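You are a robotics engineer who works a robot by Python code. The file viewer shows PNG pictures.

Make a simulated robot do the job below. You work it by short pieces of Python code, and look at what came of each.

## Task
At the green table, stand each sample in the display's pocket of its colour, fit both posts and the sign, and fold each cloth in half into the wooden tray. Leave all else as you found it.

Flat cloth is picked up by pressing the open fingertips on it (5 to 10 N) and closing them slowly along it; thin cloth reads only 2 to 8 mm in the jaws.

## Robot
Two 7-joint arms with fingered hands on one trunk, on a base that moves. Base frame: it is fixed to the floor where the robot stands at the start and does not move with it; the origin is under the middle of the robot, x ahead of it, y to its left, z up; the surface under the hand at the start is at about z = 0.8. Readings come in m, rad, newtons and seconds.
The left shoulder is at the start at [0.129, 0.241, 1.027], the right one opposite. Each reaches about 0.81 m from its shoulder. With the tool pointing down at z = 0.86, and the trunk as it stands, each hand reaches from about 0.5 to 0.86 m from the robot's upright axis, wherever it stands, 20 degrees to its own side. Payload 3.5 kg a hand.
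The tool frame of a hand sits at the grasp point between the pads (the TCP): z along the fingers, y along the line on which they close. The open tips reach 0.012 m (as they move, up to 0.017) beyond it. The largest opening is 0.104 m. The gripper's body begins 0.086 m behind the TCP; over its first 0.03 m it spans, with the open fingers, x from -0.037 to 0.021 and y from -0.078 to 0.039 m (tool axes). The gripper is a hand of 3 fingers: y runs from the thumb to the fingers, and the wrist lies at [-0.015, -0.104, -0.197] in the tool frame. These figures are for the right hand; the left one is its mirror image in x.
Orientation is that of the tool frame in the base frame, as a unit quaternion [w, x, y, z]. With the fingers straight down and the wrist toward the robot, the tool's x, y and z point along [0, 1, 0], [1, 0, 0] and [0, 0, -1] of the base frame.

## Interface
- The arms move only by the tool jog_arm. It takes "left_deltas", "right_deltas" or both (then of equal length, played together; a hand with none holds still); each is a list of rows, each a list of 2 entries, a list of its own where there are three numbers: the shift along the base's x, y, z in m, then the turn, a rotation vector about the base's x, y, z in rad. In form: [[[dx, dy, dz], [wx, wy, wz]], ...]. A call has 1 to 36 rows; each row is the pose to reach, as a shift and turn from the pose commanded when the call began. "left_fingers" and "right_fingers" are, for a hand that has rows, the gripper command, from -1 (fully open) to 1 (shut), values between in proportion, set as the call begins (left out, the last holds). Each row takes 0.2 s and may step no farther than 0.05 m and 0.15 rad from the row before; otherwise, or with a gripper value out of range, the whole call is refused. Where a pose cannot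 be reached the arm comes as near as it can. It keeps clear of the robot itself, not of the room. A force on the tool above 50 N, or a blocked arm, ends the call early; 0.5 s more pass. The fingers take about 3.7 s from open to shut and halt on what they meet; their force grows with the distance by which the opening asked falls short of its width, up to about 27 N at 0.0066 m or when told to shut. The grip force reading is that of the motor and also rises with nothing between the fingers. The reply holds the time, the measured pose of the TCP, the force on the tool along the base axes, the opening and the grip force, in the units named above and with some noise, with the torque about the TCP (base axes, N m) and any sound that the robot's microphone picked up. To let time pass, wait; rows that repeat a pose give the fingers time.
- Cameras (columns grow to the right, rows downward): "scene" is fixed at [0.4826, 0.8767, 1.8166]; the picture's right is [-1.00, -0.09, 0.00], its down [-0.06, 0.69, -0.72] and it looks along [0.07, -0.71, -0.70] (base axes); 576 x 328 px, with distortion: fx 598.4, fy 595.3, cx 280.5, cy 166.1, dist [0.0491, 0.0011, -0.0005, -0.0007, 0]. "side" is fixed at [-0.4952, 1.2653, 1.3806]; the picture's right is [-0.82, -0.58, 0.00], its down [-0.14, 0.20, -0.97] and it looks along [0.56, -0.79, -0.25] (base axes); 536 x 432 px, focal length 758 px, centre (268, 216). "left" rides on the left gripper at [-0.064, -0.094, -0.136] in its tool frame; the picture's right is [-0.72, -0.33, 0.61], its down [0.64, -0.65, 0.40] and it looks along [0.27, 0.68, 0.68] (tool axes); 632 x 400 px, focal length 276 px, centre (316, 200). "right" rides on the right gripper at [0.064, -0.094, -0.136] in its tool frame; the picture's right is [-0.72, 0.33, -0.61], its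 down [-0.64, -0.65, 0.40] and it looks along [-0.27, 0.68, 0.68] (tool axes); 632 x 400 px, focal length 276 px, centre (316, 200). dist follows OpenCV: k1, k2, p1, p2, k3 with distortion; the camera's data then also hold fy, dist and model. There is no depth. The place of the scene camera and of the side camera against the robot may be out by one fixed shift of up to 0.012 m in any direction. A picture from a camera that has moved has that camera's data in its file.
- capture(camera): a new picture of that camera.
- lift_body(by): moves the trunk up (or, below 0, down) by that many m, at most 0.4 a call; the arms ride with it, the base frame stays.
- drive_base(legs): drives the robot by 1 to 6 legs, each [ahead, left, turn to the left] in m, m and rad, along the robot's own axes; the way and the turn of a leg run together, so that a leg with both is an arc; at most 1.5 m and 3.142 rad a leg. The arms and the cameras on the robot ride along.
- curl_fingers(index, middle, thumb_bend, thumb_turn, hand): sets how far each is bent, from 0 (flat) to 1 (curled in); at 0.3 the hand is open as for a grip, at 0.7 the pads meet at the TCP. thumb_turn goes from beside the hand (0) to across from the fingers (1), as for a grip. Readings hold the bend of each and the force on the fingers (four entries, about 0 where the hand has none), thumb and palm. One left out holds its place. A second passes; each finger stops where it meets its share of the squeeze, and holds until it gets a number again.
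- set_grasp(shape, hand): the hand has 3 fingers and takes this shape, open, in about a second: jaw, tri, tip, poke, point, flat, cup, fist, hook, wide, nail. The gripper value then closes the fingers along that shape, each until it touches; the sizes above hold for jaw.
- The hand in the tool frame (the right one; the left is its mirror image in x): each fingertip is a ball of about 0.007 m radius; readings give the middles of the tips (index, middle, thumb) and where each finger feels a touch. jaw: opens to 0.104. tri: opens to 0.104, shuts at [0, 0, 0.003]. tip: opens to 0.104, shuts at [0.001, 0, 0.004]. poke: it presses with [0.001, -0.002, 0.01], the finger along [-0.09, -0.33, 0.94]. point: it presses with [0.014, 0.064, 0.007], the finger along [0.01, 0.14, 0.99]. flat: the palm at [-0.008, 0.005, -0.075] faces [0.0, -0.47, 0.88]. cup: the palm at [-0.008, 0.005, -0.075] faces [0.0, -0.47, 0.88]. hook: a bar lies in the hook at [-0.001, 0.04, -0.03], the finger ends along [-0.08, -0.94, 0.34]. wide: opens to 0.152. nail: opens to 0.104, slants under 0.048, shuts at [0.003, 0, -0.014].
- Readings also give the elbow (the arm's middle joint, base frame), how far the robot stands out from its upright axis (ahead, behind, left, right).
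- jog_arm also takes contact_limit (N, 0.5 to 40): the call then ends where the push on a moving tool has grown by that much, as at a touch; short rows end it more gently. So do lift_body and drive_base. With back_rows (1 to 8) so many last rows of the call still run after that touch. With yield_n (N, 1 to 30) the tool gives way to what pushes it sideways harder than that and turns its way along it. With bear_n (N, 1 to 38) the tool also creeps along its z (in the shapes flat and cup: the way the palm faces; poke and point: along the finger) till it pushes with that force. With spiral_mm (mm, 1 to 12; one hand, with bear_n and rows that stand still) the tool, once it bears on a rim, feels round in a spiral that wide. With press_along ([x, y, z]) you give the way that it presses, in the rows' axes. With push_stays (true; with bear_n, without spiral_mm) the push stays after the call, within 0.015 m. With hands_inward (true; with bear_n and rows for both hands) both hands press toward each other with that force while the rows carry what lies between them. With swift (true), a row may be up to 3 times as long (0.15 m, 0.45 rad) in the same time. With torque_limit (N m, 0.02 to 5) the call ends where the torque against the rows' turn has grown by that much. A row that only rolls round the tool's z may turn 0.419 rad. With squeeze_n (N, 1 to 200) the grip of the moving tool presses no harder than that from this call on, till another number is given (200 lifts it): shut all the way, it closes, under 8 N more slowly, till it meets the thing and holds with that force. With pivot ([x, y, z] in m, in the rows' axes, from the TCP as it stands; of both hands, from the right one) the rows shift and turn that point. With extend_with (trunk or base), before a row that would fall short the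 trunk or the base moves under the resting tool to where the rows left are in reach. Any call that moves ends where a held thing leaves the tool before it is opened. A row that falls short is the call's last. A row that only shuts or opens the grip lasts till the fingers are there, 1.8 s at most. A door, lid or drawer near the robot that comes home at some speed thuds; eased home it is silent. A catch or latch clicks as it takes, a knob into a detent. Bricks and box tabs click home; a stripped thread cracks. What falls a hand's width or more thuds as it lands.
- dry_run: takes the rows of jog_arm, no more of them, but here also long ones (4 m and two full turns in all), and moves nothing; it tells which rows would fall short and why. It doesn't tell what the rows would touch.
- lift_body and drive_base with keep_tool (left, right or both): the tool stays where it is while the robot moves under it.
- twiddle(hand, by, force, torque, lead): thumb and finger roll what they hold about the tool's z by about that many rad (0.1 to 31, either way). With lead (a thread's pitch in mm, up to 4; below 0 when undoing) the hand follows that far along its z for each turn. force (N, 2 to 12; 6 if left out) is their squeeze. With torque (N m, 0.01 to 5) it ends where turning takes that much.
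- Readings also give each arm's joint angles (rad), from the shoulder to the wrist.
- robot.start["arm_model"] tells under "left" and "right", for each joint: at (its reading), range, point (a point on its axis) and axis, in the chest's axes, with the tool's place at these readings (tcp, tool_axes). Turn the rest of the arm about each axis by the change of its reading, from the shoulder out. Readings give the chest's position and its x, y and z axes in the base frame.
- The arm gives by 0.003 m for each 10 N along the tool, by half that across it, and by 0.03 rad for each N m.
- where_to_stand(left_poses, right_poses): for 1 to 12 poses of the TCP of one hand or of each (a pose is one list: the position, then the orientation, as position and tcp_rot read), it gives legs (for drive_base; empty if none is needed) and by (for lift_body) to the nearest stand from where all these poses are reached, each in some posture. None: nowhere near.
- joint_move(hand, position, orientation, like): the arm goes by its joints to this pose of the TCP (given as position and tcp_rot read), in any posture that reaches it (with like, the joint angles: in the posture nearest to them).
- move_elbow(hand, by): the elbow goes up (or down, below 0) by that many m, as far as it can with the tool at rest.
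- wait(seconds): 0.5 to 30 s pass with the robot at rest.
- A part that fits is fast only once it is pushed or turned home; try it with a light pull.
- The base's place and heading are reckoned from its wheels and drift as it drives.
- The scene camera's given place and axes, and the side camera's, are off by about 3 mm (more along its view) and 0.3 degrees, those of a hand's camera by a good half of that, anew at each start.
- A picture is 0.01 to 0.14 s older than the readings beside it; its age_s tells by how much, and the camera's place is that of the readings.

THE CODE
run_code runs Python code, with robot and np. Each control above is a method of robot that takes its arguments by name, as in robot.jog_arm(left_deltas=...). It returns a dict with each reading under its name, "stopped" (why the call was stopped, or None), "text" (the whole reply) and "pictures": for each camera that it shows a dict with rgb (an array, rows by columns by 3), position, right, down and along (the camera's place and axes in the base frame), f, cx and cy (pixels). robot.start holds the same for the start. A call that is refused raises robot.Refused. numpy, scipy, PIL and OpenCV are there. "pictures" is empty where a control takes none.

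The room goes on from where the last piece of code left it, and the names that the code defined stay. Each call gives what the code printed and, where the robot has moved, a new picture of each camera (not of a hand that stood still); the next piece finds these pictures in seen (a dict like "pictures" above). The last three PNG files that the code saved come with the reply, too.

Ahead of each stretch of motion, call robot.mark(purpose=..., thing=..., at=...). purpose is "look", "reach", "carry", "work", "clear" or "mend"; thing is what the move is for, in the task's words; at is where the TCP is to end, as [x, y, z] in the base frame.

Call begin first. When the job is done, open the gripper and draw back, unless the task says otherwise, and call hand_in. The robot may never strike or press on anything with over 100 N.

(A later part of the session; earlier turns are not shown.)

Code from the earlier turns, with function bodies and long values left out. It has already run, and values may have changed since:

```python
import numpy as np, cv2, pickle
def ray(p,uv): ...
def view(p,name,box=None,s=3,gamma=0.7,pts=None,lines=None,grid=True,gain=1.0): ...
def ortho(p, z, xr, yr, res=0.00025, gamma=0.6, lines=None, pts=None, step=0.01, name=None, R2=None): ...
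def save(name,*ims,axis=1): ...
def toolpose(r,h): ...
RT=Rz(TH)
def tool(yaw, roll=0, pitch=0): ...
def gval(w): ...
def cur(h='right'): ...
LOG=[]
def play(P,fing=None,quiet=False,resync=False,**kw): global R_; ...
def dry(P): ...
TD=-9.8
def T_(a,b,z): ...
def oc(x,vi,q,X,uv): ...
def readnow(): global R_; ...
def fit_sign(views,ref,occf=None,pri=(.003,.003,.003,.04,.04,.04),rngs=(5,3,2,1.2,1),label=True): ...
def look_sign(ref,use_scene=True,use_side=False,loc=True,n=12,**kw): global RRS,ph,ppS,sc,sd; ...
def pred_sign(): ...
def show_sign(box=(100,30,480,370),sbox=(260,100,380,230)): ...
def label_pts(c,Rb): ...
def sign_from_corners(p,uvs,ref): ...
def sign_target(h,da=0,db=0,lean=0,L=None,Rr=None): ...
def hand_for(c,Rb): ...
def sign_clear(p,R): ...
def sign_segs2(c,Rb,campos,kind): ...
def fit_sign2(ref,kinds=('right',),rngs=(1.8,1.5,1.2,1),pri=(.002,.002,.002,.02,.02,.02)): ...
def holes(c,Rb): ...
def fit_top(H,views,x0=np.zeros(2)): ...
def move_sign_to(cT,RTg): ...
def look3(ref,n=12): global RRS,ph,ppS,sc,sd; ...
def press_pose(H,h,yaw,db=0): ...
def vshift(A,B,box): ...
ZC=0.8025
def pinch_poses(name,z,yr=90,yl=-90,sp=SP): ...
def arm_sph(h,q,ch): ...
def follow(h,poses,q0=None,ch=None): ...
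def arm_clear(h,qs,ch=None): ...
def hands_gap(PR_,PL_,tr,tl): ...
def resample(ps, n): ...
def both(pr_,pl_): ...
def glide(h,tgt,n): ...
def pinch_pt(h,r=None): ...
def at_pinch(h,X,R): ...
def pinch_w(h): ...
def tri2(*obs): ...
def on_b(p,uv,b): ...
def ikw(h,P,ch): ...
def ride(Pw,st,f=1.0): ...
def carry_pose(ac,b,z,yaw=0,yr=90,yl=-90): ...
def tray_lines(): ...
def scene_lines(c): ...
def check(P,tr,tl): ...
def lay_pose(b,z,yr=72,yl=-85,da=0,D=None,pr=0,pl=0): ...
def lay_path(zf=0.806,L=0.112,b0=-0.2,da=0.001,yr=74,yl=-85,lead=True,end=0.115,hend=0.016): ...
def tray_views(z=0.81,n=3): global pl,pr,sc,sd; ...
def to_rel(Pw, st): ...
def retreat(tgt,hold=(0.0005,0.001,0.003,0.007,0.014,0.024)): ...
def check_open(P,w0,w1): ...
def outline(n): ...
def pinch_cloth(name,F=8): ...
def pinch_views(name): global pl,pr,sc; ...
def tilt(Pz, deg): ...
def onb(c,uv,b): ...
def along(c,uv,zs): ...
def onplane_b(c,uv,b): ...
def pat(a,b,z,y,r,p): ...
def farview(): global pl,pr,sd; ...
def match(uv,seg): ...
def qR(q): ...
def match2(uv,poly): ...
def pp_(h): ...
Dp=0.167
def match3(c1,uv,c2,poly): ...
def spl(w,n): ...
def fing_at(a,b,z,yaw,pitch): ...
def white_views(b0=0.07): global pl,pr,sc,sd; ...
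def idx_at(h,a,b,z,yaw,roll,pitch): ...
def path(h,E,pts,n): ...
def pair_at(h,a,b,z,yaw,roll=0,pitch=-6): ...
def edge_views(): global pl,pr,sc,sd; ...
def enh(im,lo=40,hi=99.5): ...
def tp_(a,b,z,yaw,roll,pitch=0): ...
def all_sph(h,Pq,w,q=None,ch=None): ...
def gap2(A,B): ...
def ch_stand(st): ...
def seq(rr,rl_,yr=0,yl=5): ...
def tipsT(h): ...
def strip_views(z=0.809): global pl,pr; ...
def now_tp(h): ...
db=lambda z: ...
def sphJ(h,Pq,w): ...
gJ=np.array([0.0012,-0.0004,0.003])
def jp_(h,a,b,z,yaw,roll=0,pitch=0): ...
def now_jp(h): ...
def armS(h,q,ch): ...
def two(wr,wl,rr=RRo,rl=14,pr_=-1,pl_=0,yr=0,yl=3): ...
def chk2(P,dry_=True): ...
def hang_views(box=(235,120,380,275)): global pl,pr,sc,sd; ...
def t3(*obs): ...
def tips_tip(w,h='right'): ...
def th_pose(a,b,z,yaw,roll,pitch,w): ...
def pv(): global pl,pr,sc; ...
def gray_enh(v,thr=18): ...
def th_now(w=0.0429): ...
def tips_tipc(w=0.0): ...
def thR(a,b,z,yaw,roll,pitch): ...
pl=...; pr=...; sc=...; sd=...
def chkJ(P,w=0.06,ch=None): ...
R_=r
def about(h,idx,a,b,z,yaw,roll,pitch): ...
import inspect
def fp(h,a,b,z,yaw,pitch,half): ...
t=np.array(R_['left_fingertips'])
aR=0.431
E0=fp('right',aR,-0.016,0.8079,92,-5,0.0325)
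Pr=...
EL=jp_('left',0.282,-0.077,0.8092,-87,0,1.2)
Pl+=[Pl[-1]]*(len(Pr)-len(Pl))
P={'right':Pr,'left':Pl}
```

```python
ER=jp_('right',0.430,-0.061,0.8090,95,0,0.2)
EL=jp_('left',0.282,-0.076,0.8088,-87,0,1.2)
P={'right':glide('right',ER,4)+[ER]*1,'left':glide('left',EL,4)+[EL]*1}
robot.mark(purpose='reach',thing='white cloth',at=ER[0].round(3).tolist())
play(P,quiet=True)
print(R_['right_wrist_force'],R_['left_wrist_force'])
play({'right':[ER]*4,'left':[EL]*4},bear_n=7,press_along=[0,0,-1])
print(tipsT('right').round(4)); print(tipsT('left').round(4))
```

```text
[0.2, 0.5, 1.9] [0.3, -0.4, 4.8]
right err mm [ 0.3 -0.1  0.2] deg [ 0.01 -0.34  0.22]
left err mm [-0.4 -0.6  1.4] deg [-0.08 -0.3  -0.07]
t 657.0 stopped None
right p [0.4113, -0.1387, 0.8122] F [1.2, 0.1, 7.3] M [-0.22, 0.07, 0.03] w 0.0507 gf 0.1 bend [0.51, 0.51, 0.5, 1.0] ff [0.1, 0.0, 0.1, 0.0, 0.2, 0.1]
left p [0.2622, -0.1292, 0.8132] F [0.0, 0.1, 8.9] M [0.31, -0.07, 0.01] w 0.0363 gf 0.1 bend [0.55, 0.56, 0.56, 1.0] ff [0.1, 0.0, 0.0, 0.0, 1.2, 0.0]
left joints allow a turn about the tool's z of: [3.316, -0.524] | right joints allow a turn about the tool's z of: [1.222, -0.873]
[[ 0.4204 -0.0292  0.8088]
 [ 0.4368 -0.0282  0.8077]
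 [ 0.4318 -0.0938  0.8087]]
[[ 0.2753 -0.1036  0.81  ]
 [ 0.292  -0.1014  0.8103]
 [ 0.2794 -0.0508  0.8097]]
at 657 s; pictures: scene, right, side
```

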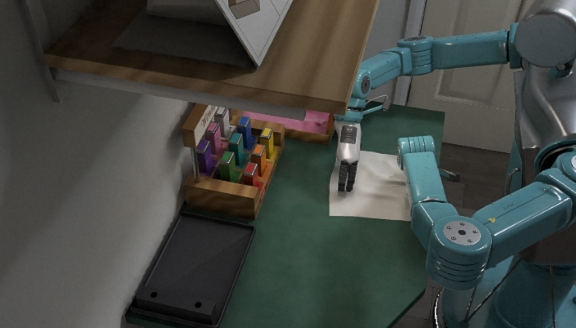

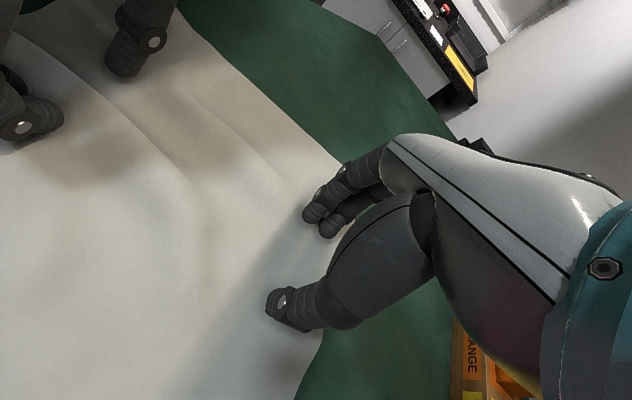

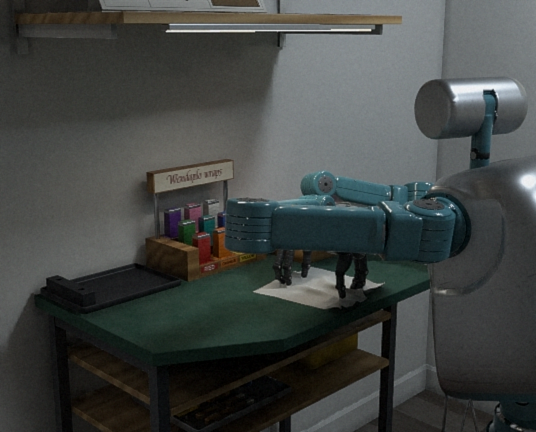

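```python
for i,r in enumerate(LOG):
    if 'right_grip_width' not in r or r['t']<330: continue
    for h in('right','left'):
        F=r[h+'_wrist_force']; M=r[h+'_moment']; w=r[h+'_grip_width']
        if F[2]>4.5 and w>0.02 and i+1<len(LOG):
            pm,Rm=toolpose(r,h); t=np.array(r[h+'_fingertips']); tz=[(pm+Rm@x)[2] for x in t]
            y=Rm[:,1]; cp=np.array([-M[1]/F[2],M[0]/F[2],0])
            n=LOG[i+1]; n2=LOG[min(i+2,len(LOG)-1)]
            print(r['t'],h,r[h+'_shape'],'w',w,'Fz',F[2],'cop_y',round(cp@y*1000),'tipz',np.round(tz,4),'-> w',n[h+'_grip_width'],n2[h+'_grip_width'],n['t'])
```

```text
335.0 right jaw w 0.048 Fz 7.2 cop_y -25 tipz [0.8083 0.8096 0.8089] -> w 0.0039 0.0036 339.7
347.4 left jaw w 0.1005 Fz 6.2 cop_y 37 tipz [0.8097 0.8084 0.8115] -> w 0.1014 0.0381 349.1
421.5 left jaw w 0.0504 Fz 6.7 cop_y 4 tipz [0.8083 0.8087 0.8094] -> w 0.0021 0.0018 426.3
432.2 right jaw w 0.0474 Fz 6.9 cop_y -21 tipz [0.8091 0.8086 0.8086] -> w 0.0 0.0 436.1
440.6 right jaw w 0.0483 Fz 7.5 cop_y -5 tipz [0.8077 0.8085 0.8097] -> w 0.0012 0.0009 445.3
474.0 left jaw w 0.0705 Fz 4.6 cop_y 28 tipz [0.8095 0.8125 0.8196] -> w 0.0714 0.0711 477.3
477.3 right jaw w 0.0714 Fz 4.7 cop_y 18 tipz [0.8089 0.8107 0.8186] -> w 0.0708 0.0702 479.1
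480.4 right jaw w 0.0702 Fz 4.6 cop_y 49 tipz [0.8081 0.8083 0.8187] -> w 0.0711 0.0708 483.7
480.4 left jaw w 0.0705 Fz 6.4 cop_y 13 tipz [0.8089 0.8084 0.8187] -> w 0.0708 0.0702 483.7
483.7 right jaw w 0.0711 Fz 6.7 cop_y 42 tipz [0.8086 0.809  0.8189] -> w 0.0708 0.0708 486.1
483.7 left jaw w 0.0708 Fz 4.9 cop_y 38 tipz [0.8088 0.808  0.8185] -> w 0.0702 0.0705 486.1
486.1 right jaw w 0.0708 Fz 6.2 cop_y 43 tipz [0.8083 0.8082 0.8186] -> w 0.0708 0.0708 490.3
486.1 left jaw w 0.0702 Fz 6.1 cop_y 39 tipz [0.8086 0.8086 0.8183] -> w 0.0705 0.0705 490.3
495.3 right jaw w 0.0705 Fz 5.5 cop_y 41 tipz [0.8082 0.808  0.8186] -> w 0.0708 0.0705 499.4
495.3 left jaw w 0.0717 Fz 5.2 cop_y 49 tipz [0.809  0.8091 0.8361] -> w 0.0705 0.0714 499.4
499.4 right jaw w 0.0708 Fz 5.1 cop_y 41 tipz [0.8085 0.8083 0.8188] -> w 0.0705 0.0414 500.3
499.4 left jaw w 0.0705 Fz 4.7 cop_y 54 tipz [0.8088 0.8088 0.837 ] -> w 0.0714 0.0432 500.3
506.3 right jaw w 0.0426 Fz 8.2 cop_y 12 tipz [0.8086 0.8093 0.8085] -> w 0.0072 0.0873 508.8
506.3 left jaw w 0.0408 Fz 10.4 cop_y -27 tipz [0.8091 0.8102 0.8091] -> w 0.0003 0.0888 508.8
514.1 right jaw w 0.087 Fz 7.7 cop_y 19 tipz [0.8082 0.8084 0.808 ] -> w 0.0474 0.0513 516.2
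514.1 left jaw w 0.0882 Fz 6.4 cop_y 1 tipz [0.809  0.8091 0.8084] -> w 0.0477 0.0666 516.2
516.2 right jaw w 0.0474 Fz 4.8 cop_y 43 tipz [0.8098 0.8084 0.8099] -> w 0.0513 0.0282 517.8
516.2 left jaw w 0.0477 Fz 6.0 cop_y 4 tipz [0.8093 0.8078 0.81  ] -> w 0.0666 0.0288 517.8
540.5 right tip w 0.0522 Fz 6.6 cop_y -33 tipz [0.8133 0.8573 0.8134] -> w 0.0519 0.0522 541.9
540.5 left tip w 0.0522 Fz 6.4 cop_y -46 tipz [0.8131 0.8608 0.8137] -> w 0.0519 0.0519 541.9
541.9 right tip w 0.0519 Fz 5.3 cop_y 5 tipz [0.812  0.857  0.8136] -> w 0.0522 0.0 543.2
541.9 left tip w 0.0519 Fz 4.9 cop_y -47 tipz [0.8121 0.8604 0.8137] -> w 0.0519 0.0 543.2
543.2 right tip w 0.0522 Fz 8.5 cop_y 39 tipz [0.8119 0.857  0.8138] -> w 0.0 0.0 546.1
543.2 left tip w 0.0519 Fz 7.1 cop_y -24 tipz [0.8125 0.8603 0.8137] -> w 0.0 0.0 546.1
618.7 left jaw w 0.0312 Fz 4.7 cop_y -73 tipz [0.827  0.827  0.8155] -> w 0.0309 0.0309 621.9
631.4 right jaw w 0.0612 Fz 5.2 cop_y -16 tipz [0.8085 0.8083 0.8091] -> w 0.0981 0.0975 634.3
631.4 left jaw w 0.0597 Fz 5.8 cop_y -2 tipz [0.808  0.8085 0.8095] -> w 0.0966 0.0945 634.3
638.5 right jaw w 0.0903 Fz 5.1 cop_y -65 tipz [0.8163 0.8152 0.808 ] -> w 0.0906 0.0972 647.7
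638.5 left jaw w 0.09 Fz 4.9 cop_y -74 tipz [0.8173 0.8177 0.8085] -> w 0.0894 0.096 647.7
647.7 right jaw w 0.0906 Fz 4.8 cop_y -47 tipz [0.816  0.8149 0.8089] -> w 0.0972 0.0546 649.1
656.1 left jaw w 0.0372 Fz 4.8 cop_y -44 tipz [0.8098 0.81   0.8094] -> w 0.0363 0.0363 657.0
at 657 s; pictures: none, as the robot has not moved
```

```python
def cop(h):
    F=R_[h+'_wrist_force']; M=R_[h+'_moment']; pm,Rm=toolpose(R_,h); return round(np.array([-M[1]/F[2],M[0]/F[2],0])@Rm[:,1]*1000)
zr=now_jp('right'); zl=now_jp('left')
ER=jp_('right',zr[0],zr[1],zr[2],95,0,-0.6); EL=jp_('left',zl[0],zl[1],zl[2],-87,0,0.1)
robot.mark(purpose='work',thing='white cloth',at=ER[0].round(3).tolist())
play({'right':[ER]*4,'left':[EL]*4},bear_n=7,press_along=[0,0,-1])
print(cop('right'),cop('left'));print(tipsT('right').round(4)); print(tipsT('left').round(4))
```

```text
right err mm [-0.1  0.5 -0. ] deg [ 0.48 -0.05 -0.12]
left err mm [-0.2  0.2 -0.5] deg [-0.24  0.01 -0.08]
t 658.3 stopped None
right p [0.4112, -0.1382, 0.8122] F [-0.6, 0.3, 5.5] M [0.13, 0.01, 0.09] w 0.0495 gf 0.0 bend [0.51, 0.51, 0.51, 1.0] ff [0.0, 0.1, 0.0, 0.0, 0.0, 0.0]
left p [0.262, -0.1291, 0.8127] F [0.5, -1.6, 5.0] M [0.18, -0.07, 0.01] w 0.0366 gf 0.0 bend [0.55, 0.56, 0.56, 1.0] ff [0.0, 0.0, 0.1, 0.0, 0.1, 0.0]
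left joints allow a turn about the tool's z of: [3.316, -0.524] | right joints allow a turn about the tool's z of: [1.222, -0.873]
23 -37
[[ 0.4204 -0.0287  0.8086]
 [ 0.4368 -0.0278  0.8074]
 [ 0.4314 -0.0934  0.8089]]
[[ 0.2751 -0.1035  0.8092]
 [ 0.2918 -0.1013  0.8094]
 [ 0.2792 -0.0506  0.8096]]
at 658 s; pictures: scene, side
```

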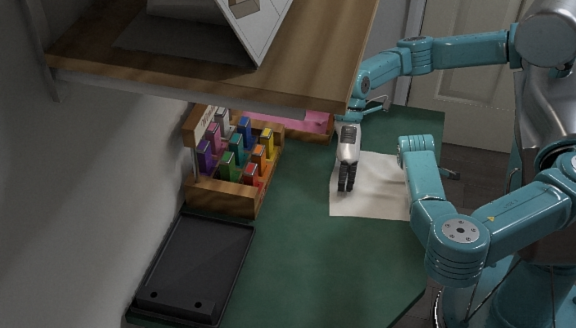

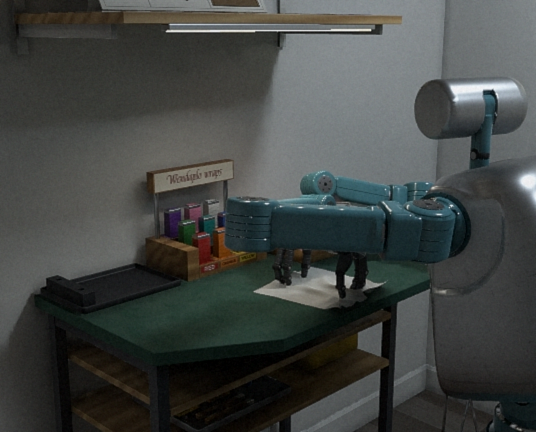

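```python
zr=now_jp('right'); zl=now_jp('left')
ER=jp_('right',zr[0],zr[1]-0.0003,zr[2],95,0,-0.15); EL=jp_('left',zl[0],zl[1],zl[2],-87,0,-0.6)
robot.mark(purpose='work',thing='white cloth',at=ER[0].round(3).tolist())
play({'right':[ER]*14,'left':[EL]*14},{'right':1,'left':1},bear_n=7,press_along=[0,0,-1],squeeze_n=15)
print(tipsT('right').round(4)); print(tipsT('left').round(4))
white_views(-0.07)
save('c.png',view(pr,None,(100,60,420,380),s=3,gamma=0.7),view(pl,None,(200,100,520,400),s=3,gamma=0.5))
```

```text
right err mm [-0.8  0.8 -0.2] deg [ 0.15 -0.01  0.11]
left err mm [-0.2 -1.6  1.2] deg [-0.25  0.05 -0.19]
t 661.5 stopped stopped in row 14 (right hand): the held thing left the tool; the commanded pose is now the measured one
right p [0.4103, -0.1377, 0.812] F [-0.1, -0.6, 2.9] M [0.01, -0.02, -0.02] w 0.0141 gf 0.0 bend [0.67, 0.57, 0.69, 1.0] ff [0.1, 0.1, 0.0, 0.1, 0.1, 0.1]
left p [0.2618, -0.1308, 0.8139] F [-0.8, -1.1, 2.4] M [0.01, -0.13, 0.05] w 0.0048 gf 15.8 bend [0.66, 0.67, 0.7, 1.0] ff [0.1, 0.0, 0.1, 0.1, 0.0, 0.1]
left joints allow a turn about the tool's z of: [2.094, -0.524] | right joints allow a turn about the tool's z of: [1.222, -0.873] | stopped in row 14 (right hand): the held thing left the tool; the commanded pose is now the measured one
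[[ 0.4211 -0.0486  0.8091]
 [ 0.4366 -0.0338  0.8082]
 [ 0.4287 -0.0674  0.8086]]
[[ 0.2753 -0.0922  0.8103]
 [ 0.2917 -0.0887  0.8103]
 [ 0.2797 -0.079   0.8134]]
at 662 s; pictures: scene, right, left, side, a.png, b.png, c.png
```

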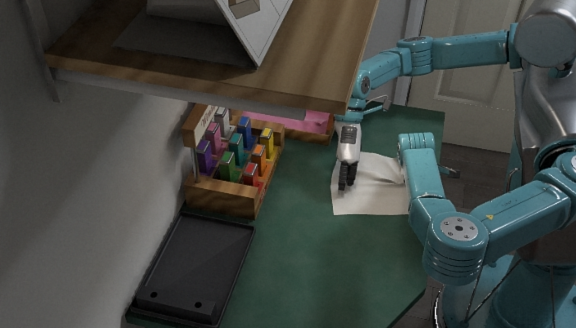

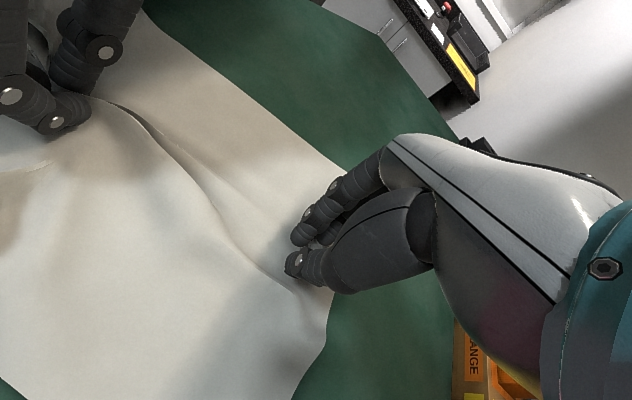

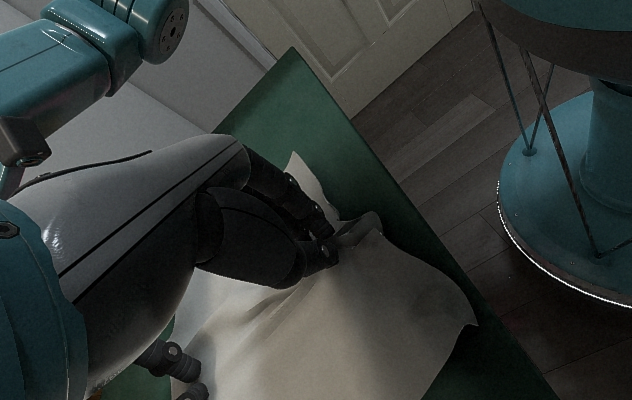

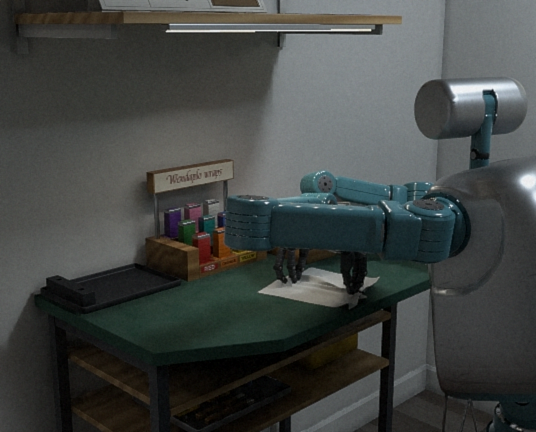

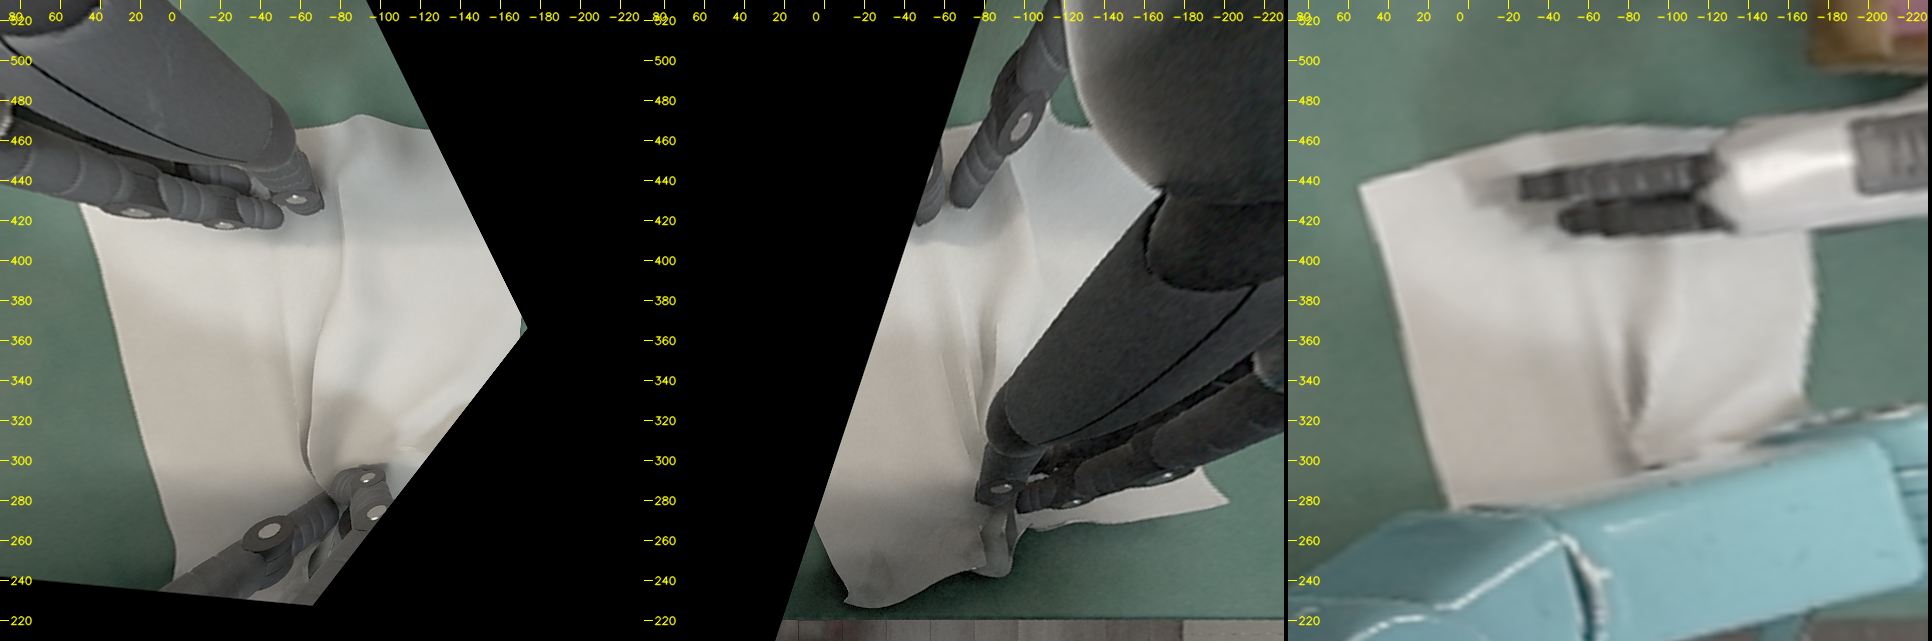

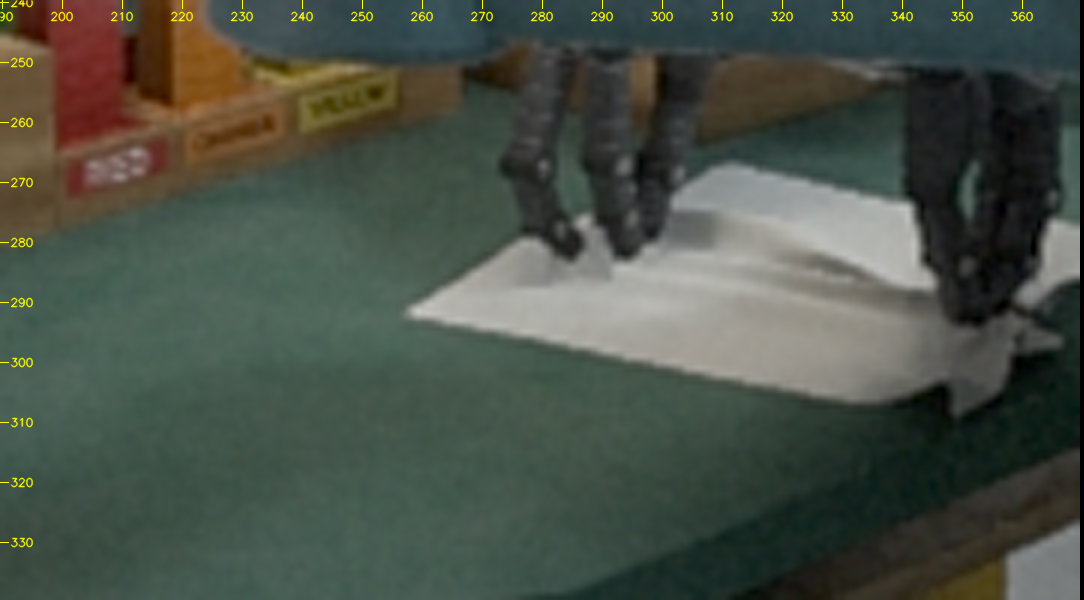

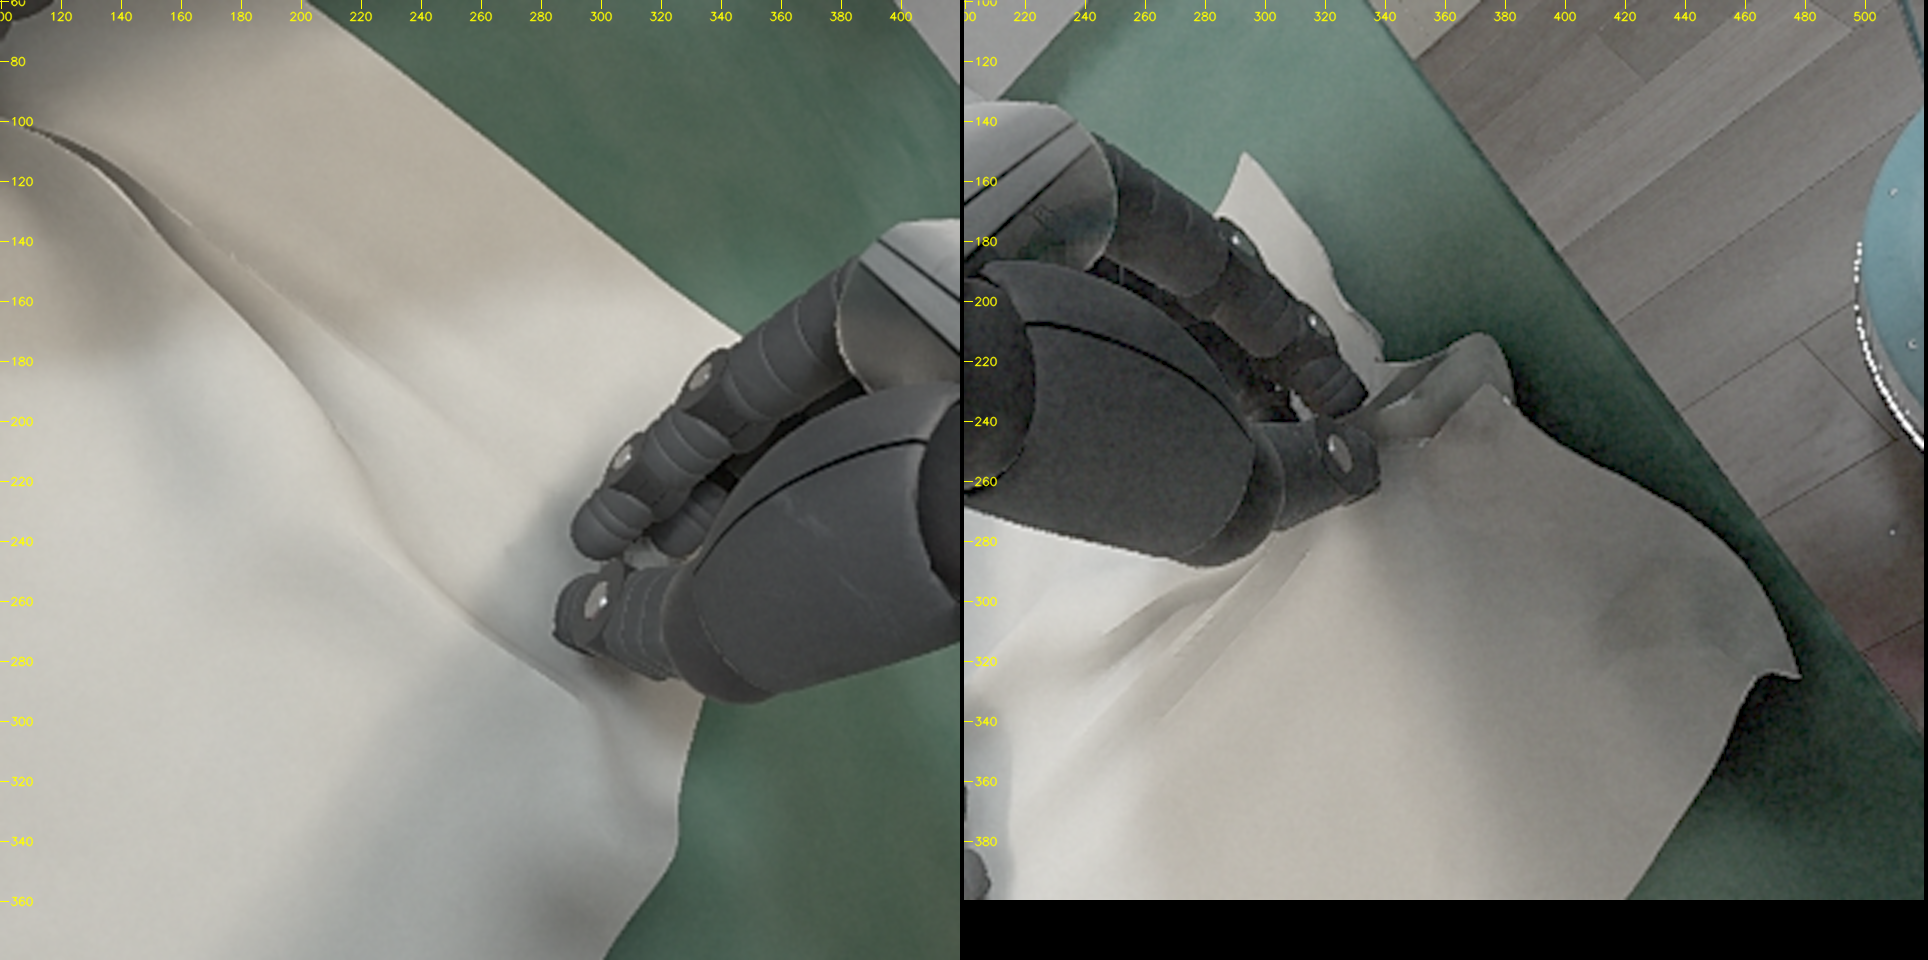

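```python
def tp(a,b,z,yaw,pitch,half=0.0325,roll=0):
    R=tool(TD+yaw,roll,pitch); g=gJ*[-1,1,1]+[0,-half,0]; return (T_(a,b,z)-R@g,R)
aR=0.430
p0,R0=cur('right')
Pr=[(p0+[0,0,z],R0) for z in(0.002,0.008,0.016)]
Pr+=[tp(aR,b,z,96,p) for b,z,p in((-0.096,0.830,1),(-0.102,0.831,2.5),(-0.108,0.829,4),(-0.112,0.823,5),(-0.114,0.815,5),(-0.114,0.810,5),(-0.114,0.8079,5),(-0.115,0.8079,5),(-0.119,0.8079,5),(-0.124,0.8079,5),(-0.126,0.8079,5),(-0.126,0.811,5),(-0.123,0.817,4.5),(-0.113,0.821,3),(-0.103,0.821,1),(-0.098,0.819,-0.2))]
P={'right':Pr,'left':[cur('left')]*len(Pr)}
if chkJ(P,0.052):
    robot.mark(purpose='mend',thing='white cloth',at=Pr[-1][0].round(3).tolist())
    play({'right':Pr},{'right':gval(0.0515)},resync=True)
    print(R_['left_grip_width'],R_['left_grip_force'],R_['left_wrist_force'])
    print(tipsT('right').round(4)); print(np.array(R_['right_fingertips']))
    white_views(-0.07)
    save('c.png',*[ortho(c,ZC,(0.22,0.48),(-0.14,0.02),res=0.00025,R2=RT,step=0.01) for c in(pr,pl,sc)])
```

```text
gap 72 ik 0.0001 0.0 [ 1.6   0.13 -1.18  1.37  1.51 -1.27 -0.49] [ 2.    0.87 -1.77  2.31  1.68 -0.81 -0.2 ] (83, 'table', 9) (116, 'table', 0)
((60.2, 'trayF', 'thumb1'), 13) ((191.7, 'trayF', 'middle0'), 0)
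every row is in reach
right err mm [ 0.4  0.3 -1.3] deg [-0.26  0.   -0.09]
t 666.0 stopped None
right p [0.4073, -0.1424, 0.8206] F [0.1, 0.2, 0.4] M [-0.04, -0.01, 0.01] w 0.0519 gf 0.0 bend [0.5, 0.5, 0.5, 1.0] ff [0.0, 0.0, 0.1, 0.0, 0.0, 0.0]
right joints allow a turn about the tool's z of: [1.222, -0.873]
0.0048 15.0 [-1.1, -1.0, 3.2]
[[ 0.4161 -0.0334  0.8172]
 [ 0.4332 -0.0313  0.8166]
 [ 0.4299 -0.0988  0.8175]]
[[ 0.0063  0.0325  0.0031]
 [-0.0109  0.0329  0.0037]
 [-0.0007 -0.034   0.0034]]
at 666 s; pictures: scene, right, side, a.png, b.png, c.png
```

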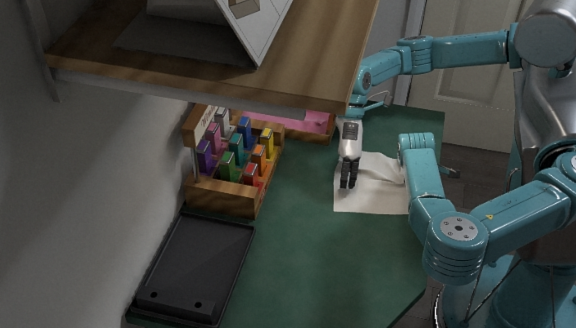

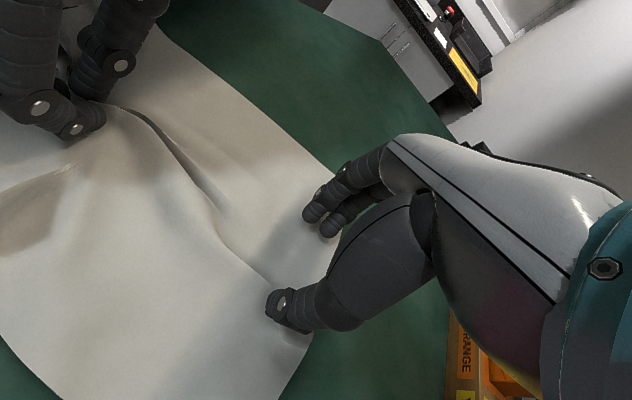

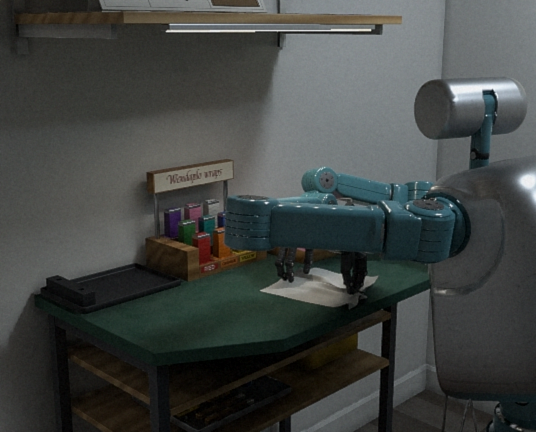

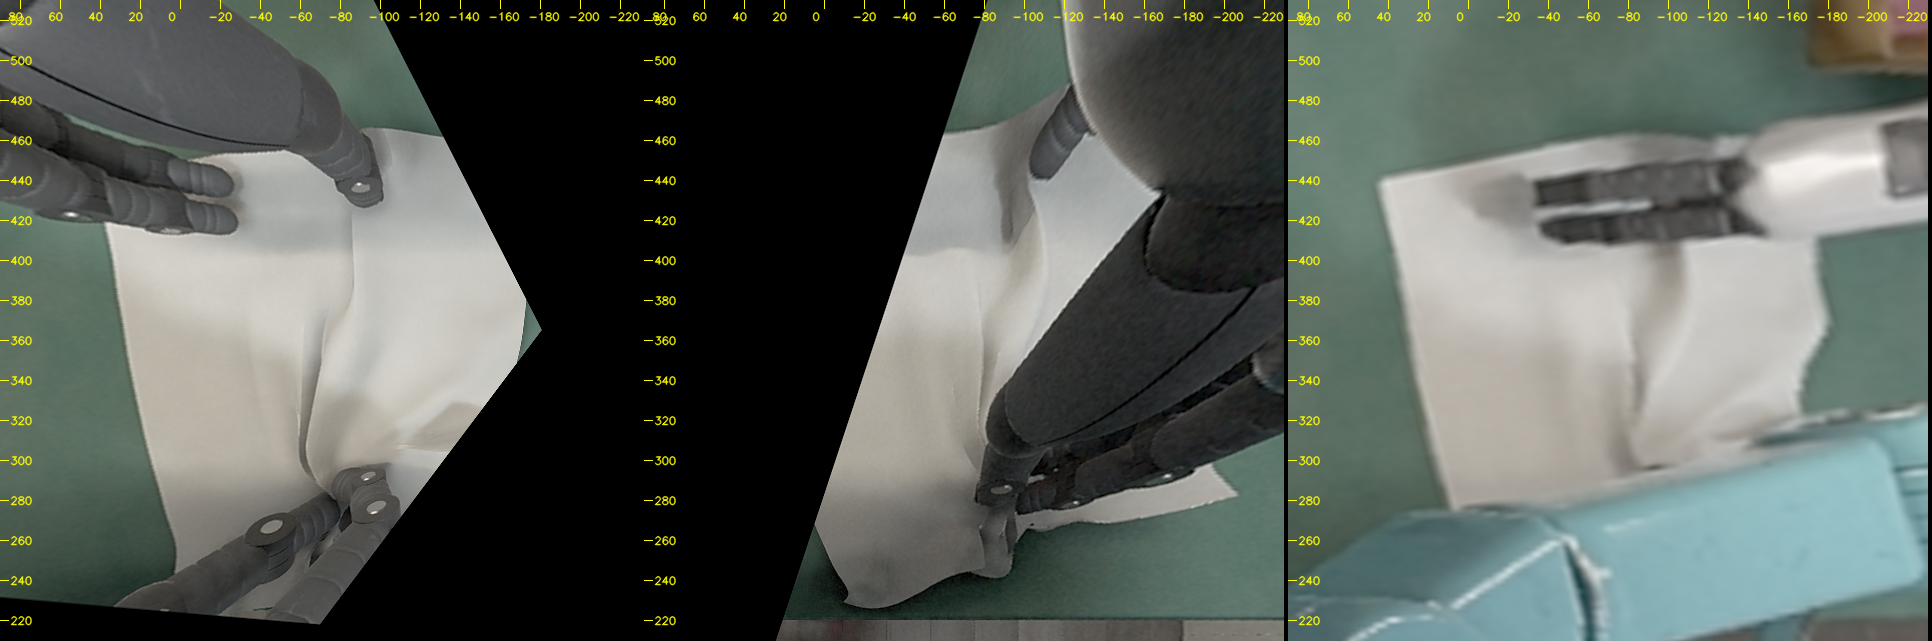

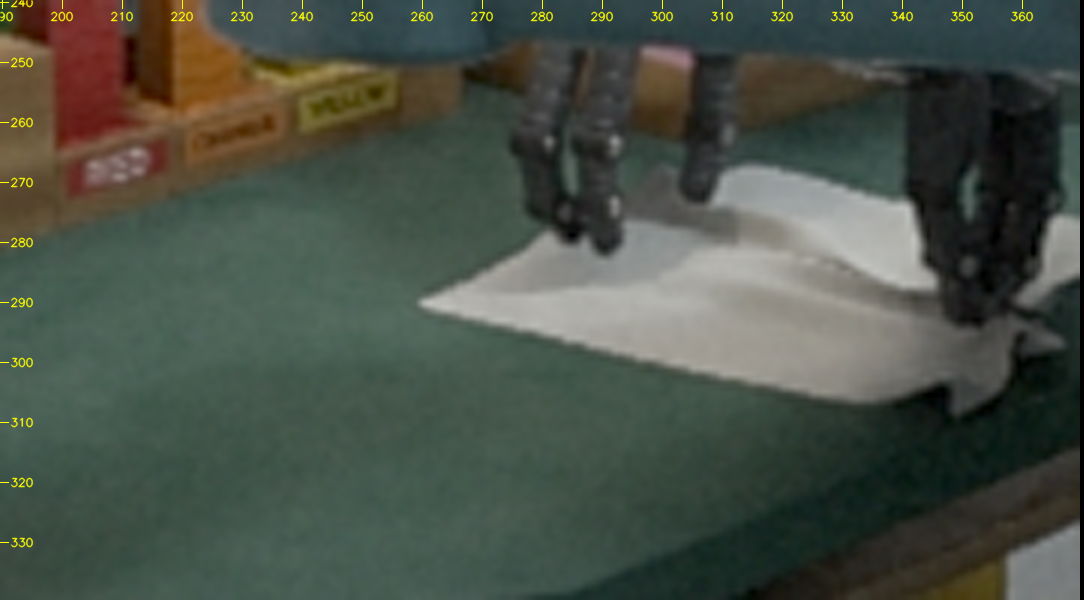

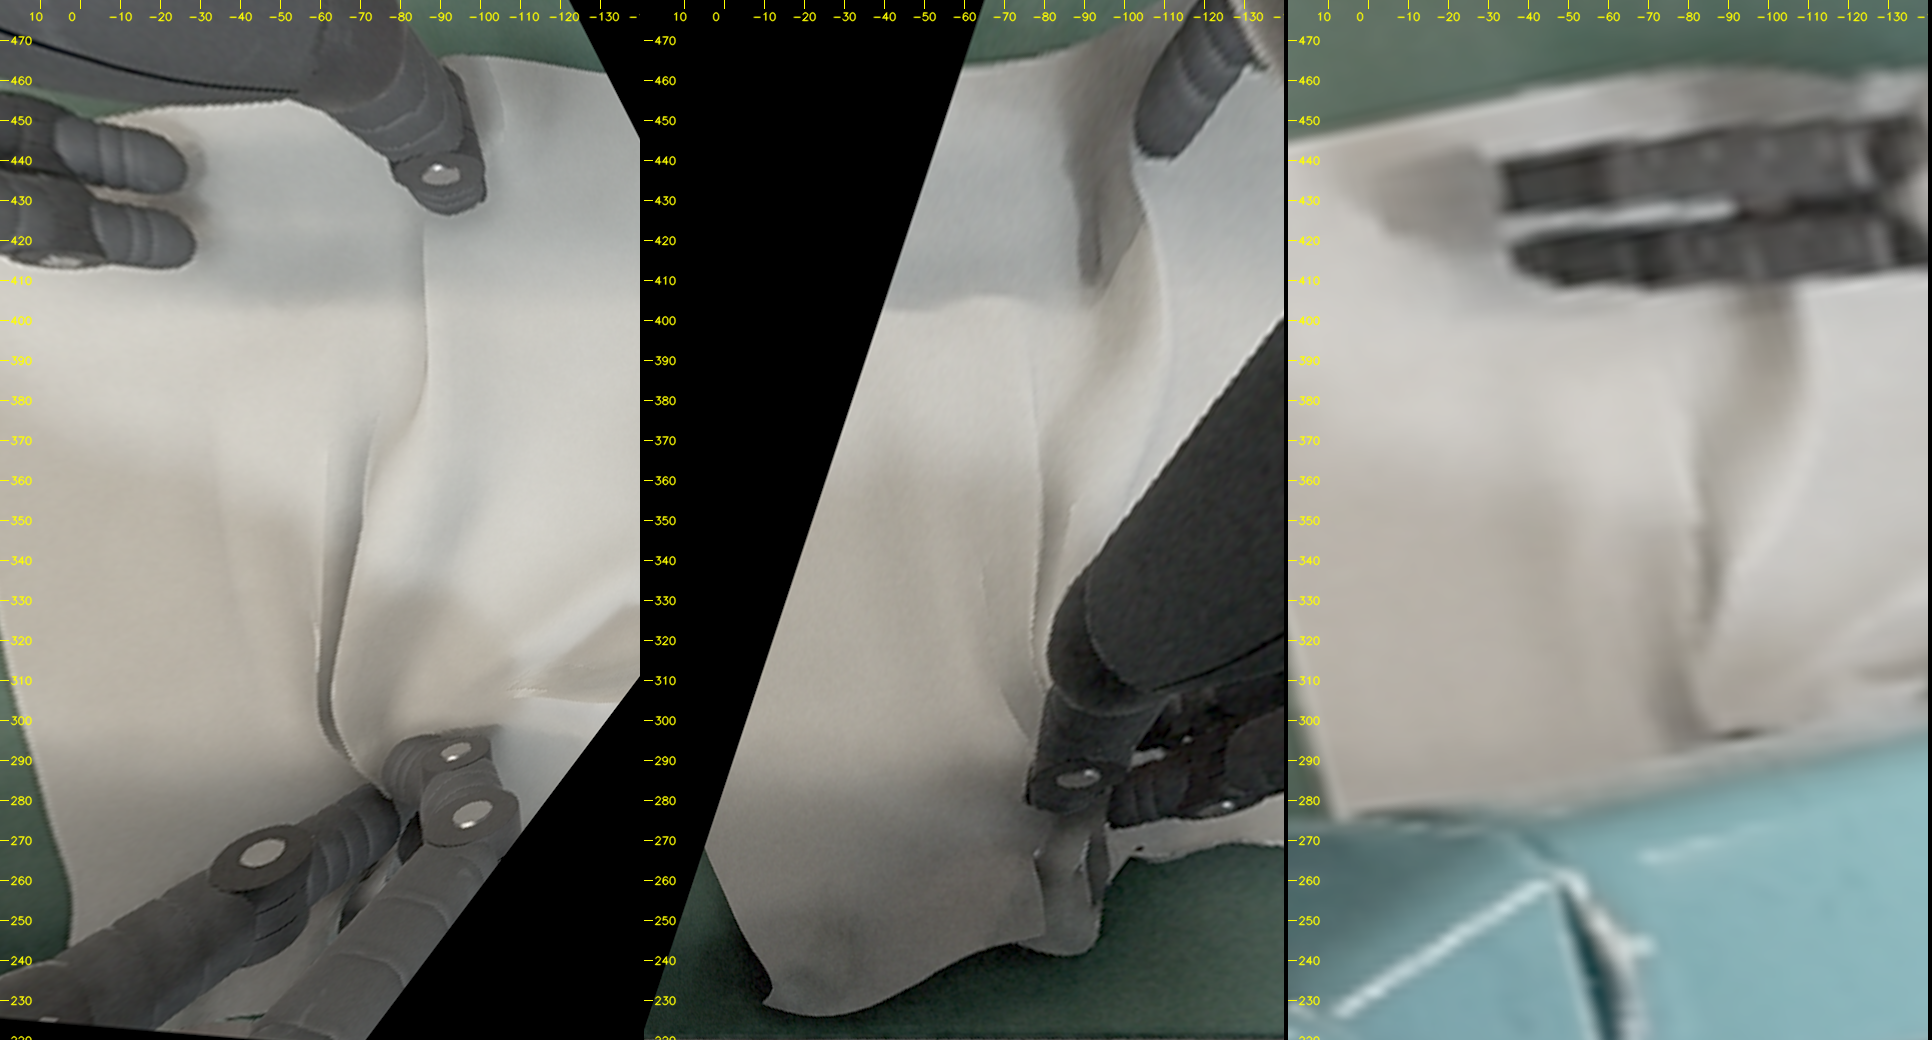

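```python
t=np.array(R_['right_fingertips'])
for ro in(-3.5,3.5):
    E=jp_('right',0.425,-0.067,0.8090,97,ro,-0.2); print(ro,(np.array([E[0]+E[1]@x for x in t])@RT).round(4).tolist())
best=min((-3.5,3.5),key=lambda ro:(lambda E:(E[1]@t[0]-E[1]@t[1])[2])(jp_('right',0.425,-0.067,0.8090,97,ro,-0.2)))
ROLL=best; ER=jp_('right',0.425,-0.067,0.8095,97,ROLL,-0.4)
Pr=glide('right',ER,5)
print(dry({'right':Pr}))
robot.mark(purpose='mend',thing='white cloth',at=ER[0].round(3).tolist())
play({'right':Pr},quiet=True)
print(R_['right_wrist_force'],R_['right_moment'])
play({'right':[ER]*5},bear_n=9,press_along=[0,0,-1])
print(cop('right'));print(tipsT('right').round(4))
white_views(-0.07)
save('c.png',view(pr,None,(100,60,420,400),s=3,gamma=0.7),view(pl,None,(120,260,330,400),s=4,gamma=0.5))
```

```text
-3.5 [[0.4135, -0.0353, 0.8092], [0.4305, -0.0328, 0.8076], [0.4286, -0.1004, 0.8087]]
3.5 [[0.4136, -0.0353, 0.8083], [0.4306, -0.0328, 0.8088], [0.4286, -0.1004, 0.8087]]
every row is in reach
[1.6, -0.6, 2.3] [0.08, 0.15, 0.07]
right err mm [-0.4  0.4 -0. ] deg [0.26 0.16 0.19]
t 668.8 stopped None
right p [0.4045, -0.1433, 0.8124] F [0.5, 0.2, 10.0] M [0.05, 0.11, 0.15] w 0.0513 gf 0.0 bend [0.5, 0.5, 0.52, 1.0] ff [4.7, 0.1, 0.1, 0.0, 0.1, 0.1]
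right joints allow a turn about the tool's z of: [1.396, -1.047]
4
[[ 0.413  -0.035   0.8089]
 [ 0.4301 -0.0324  0.8093]
 [ 0.4282 -0.0985  0.8104]]
at 669 s; pictures: scene, right, side, a.png, b.png, c.png
```

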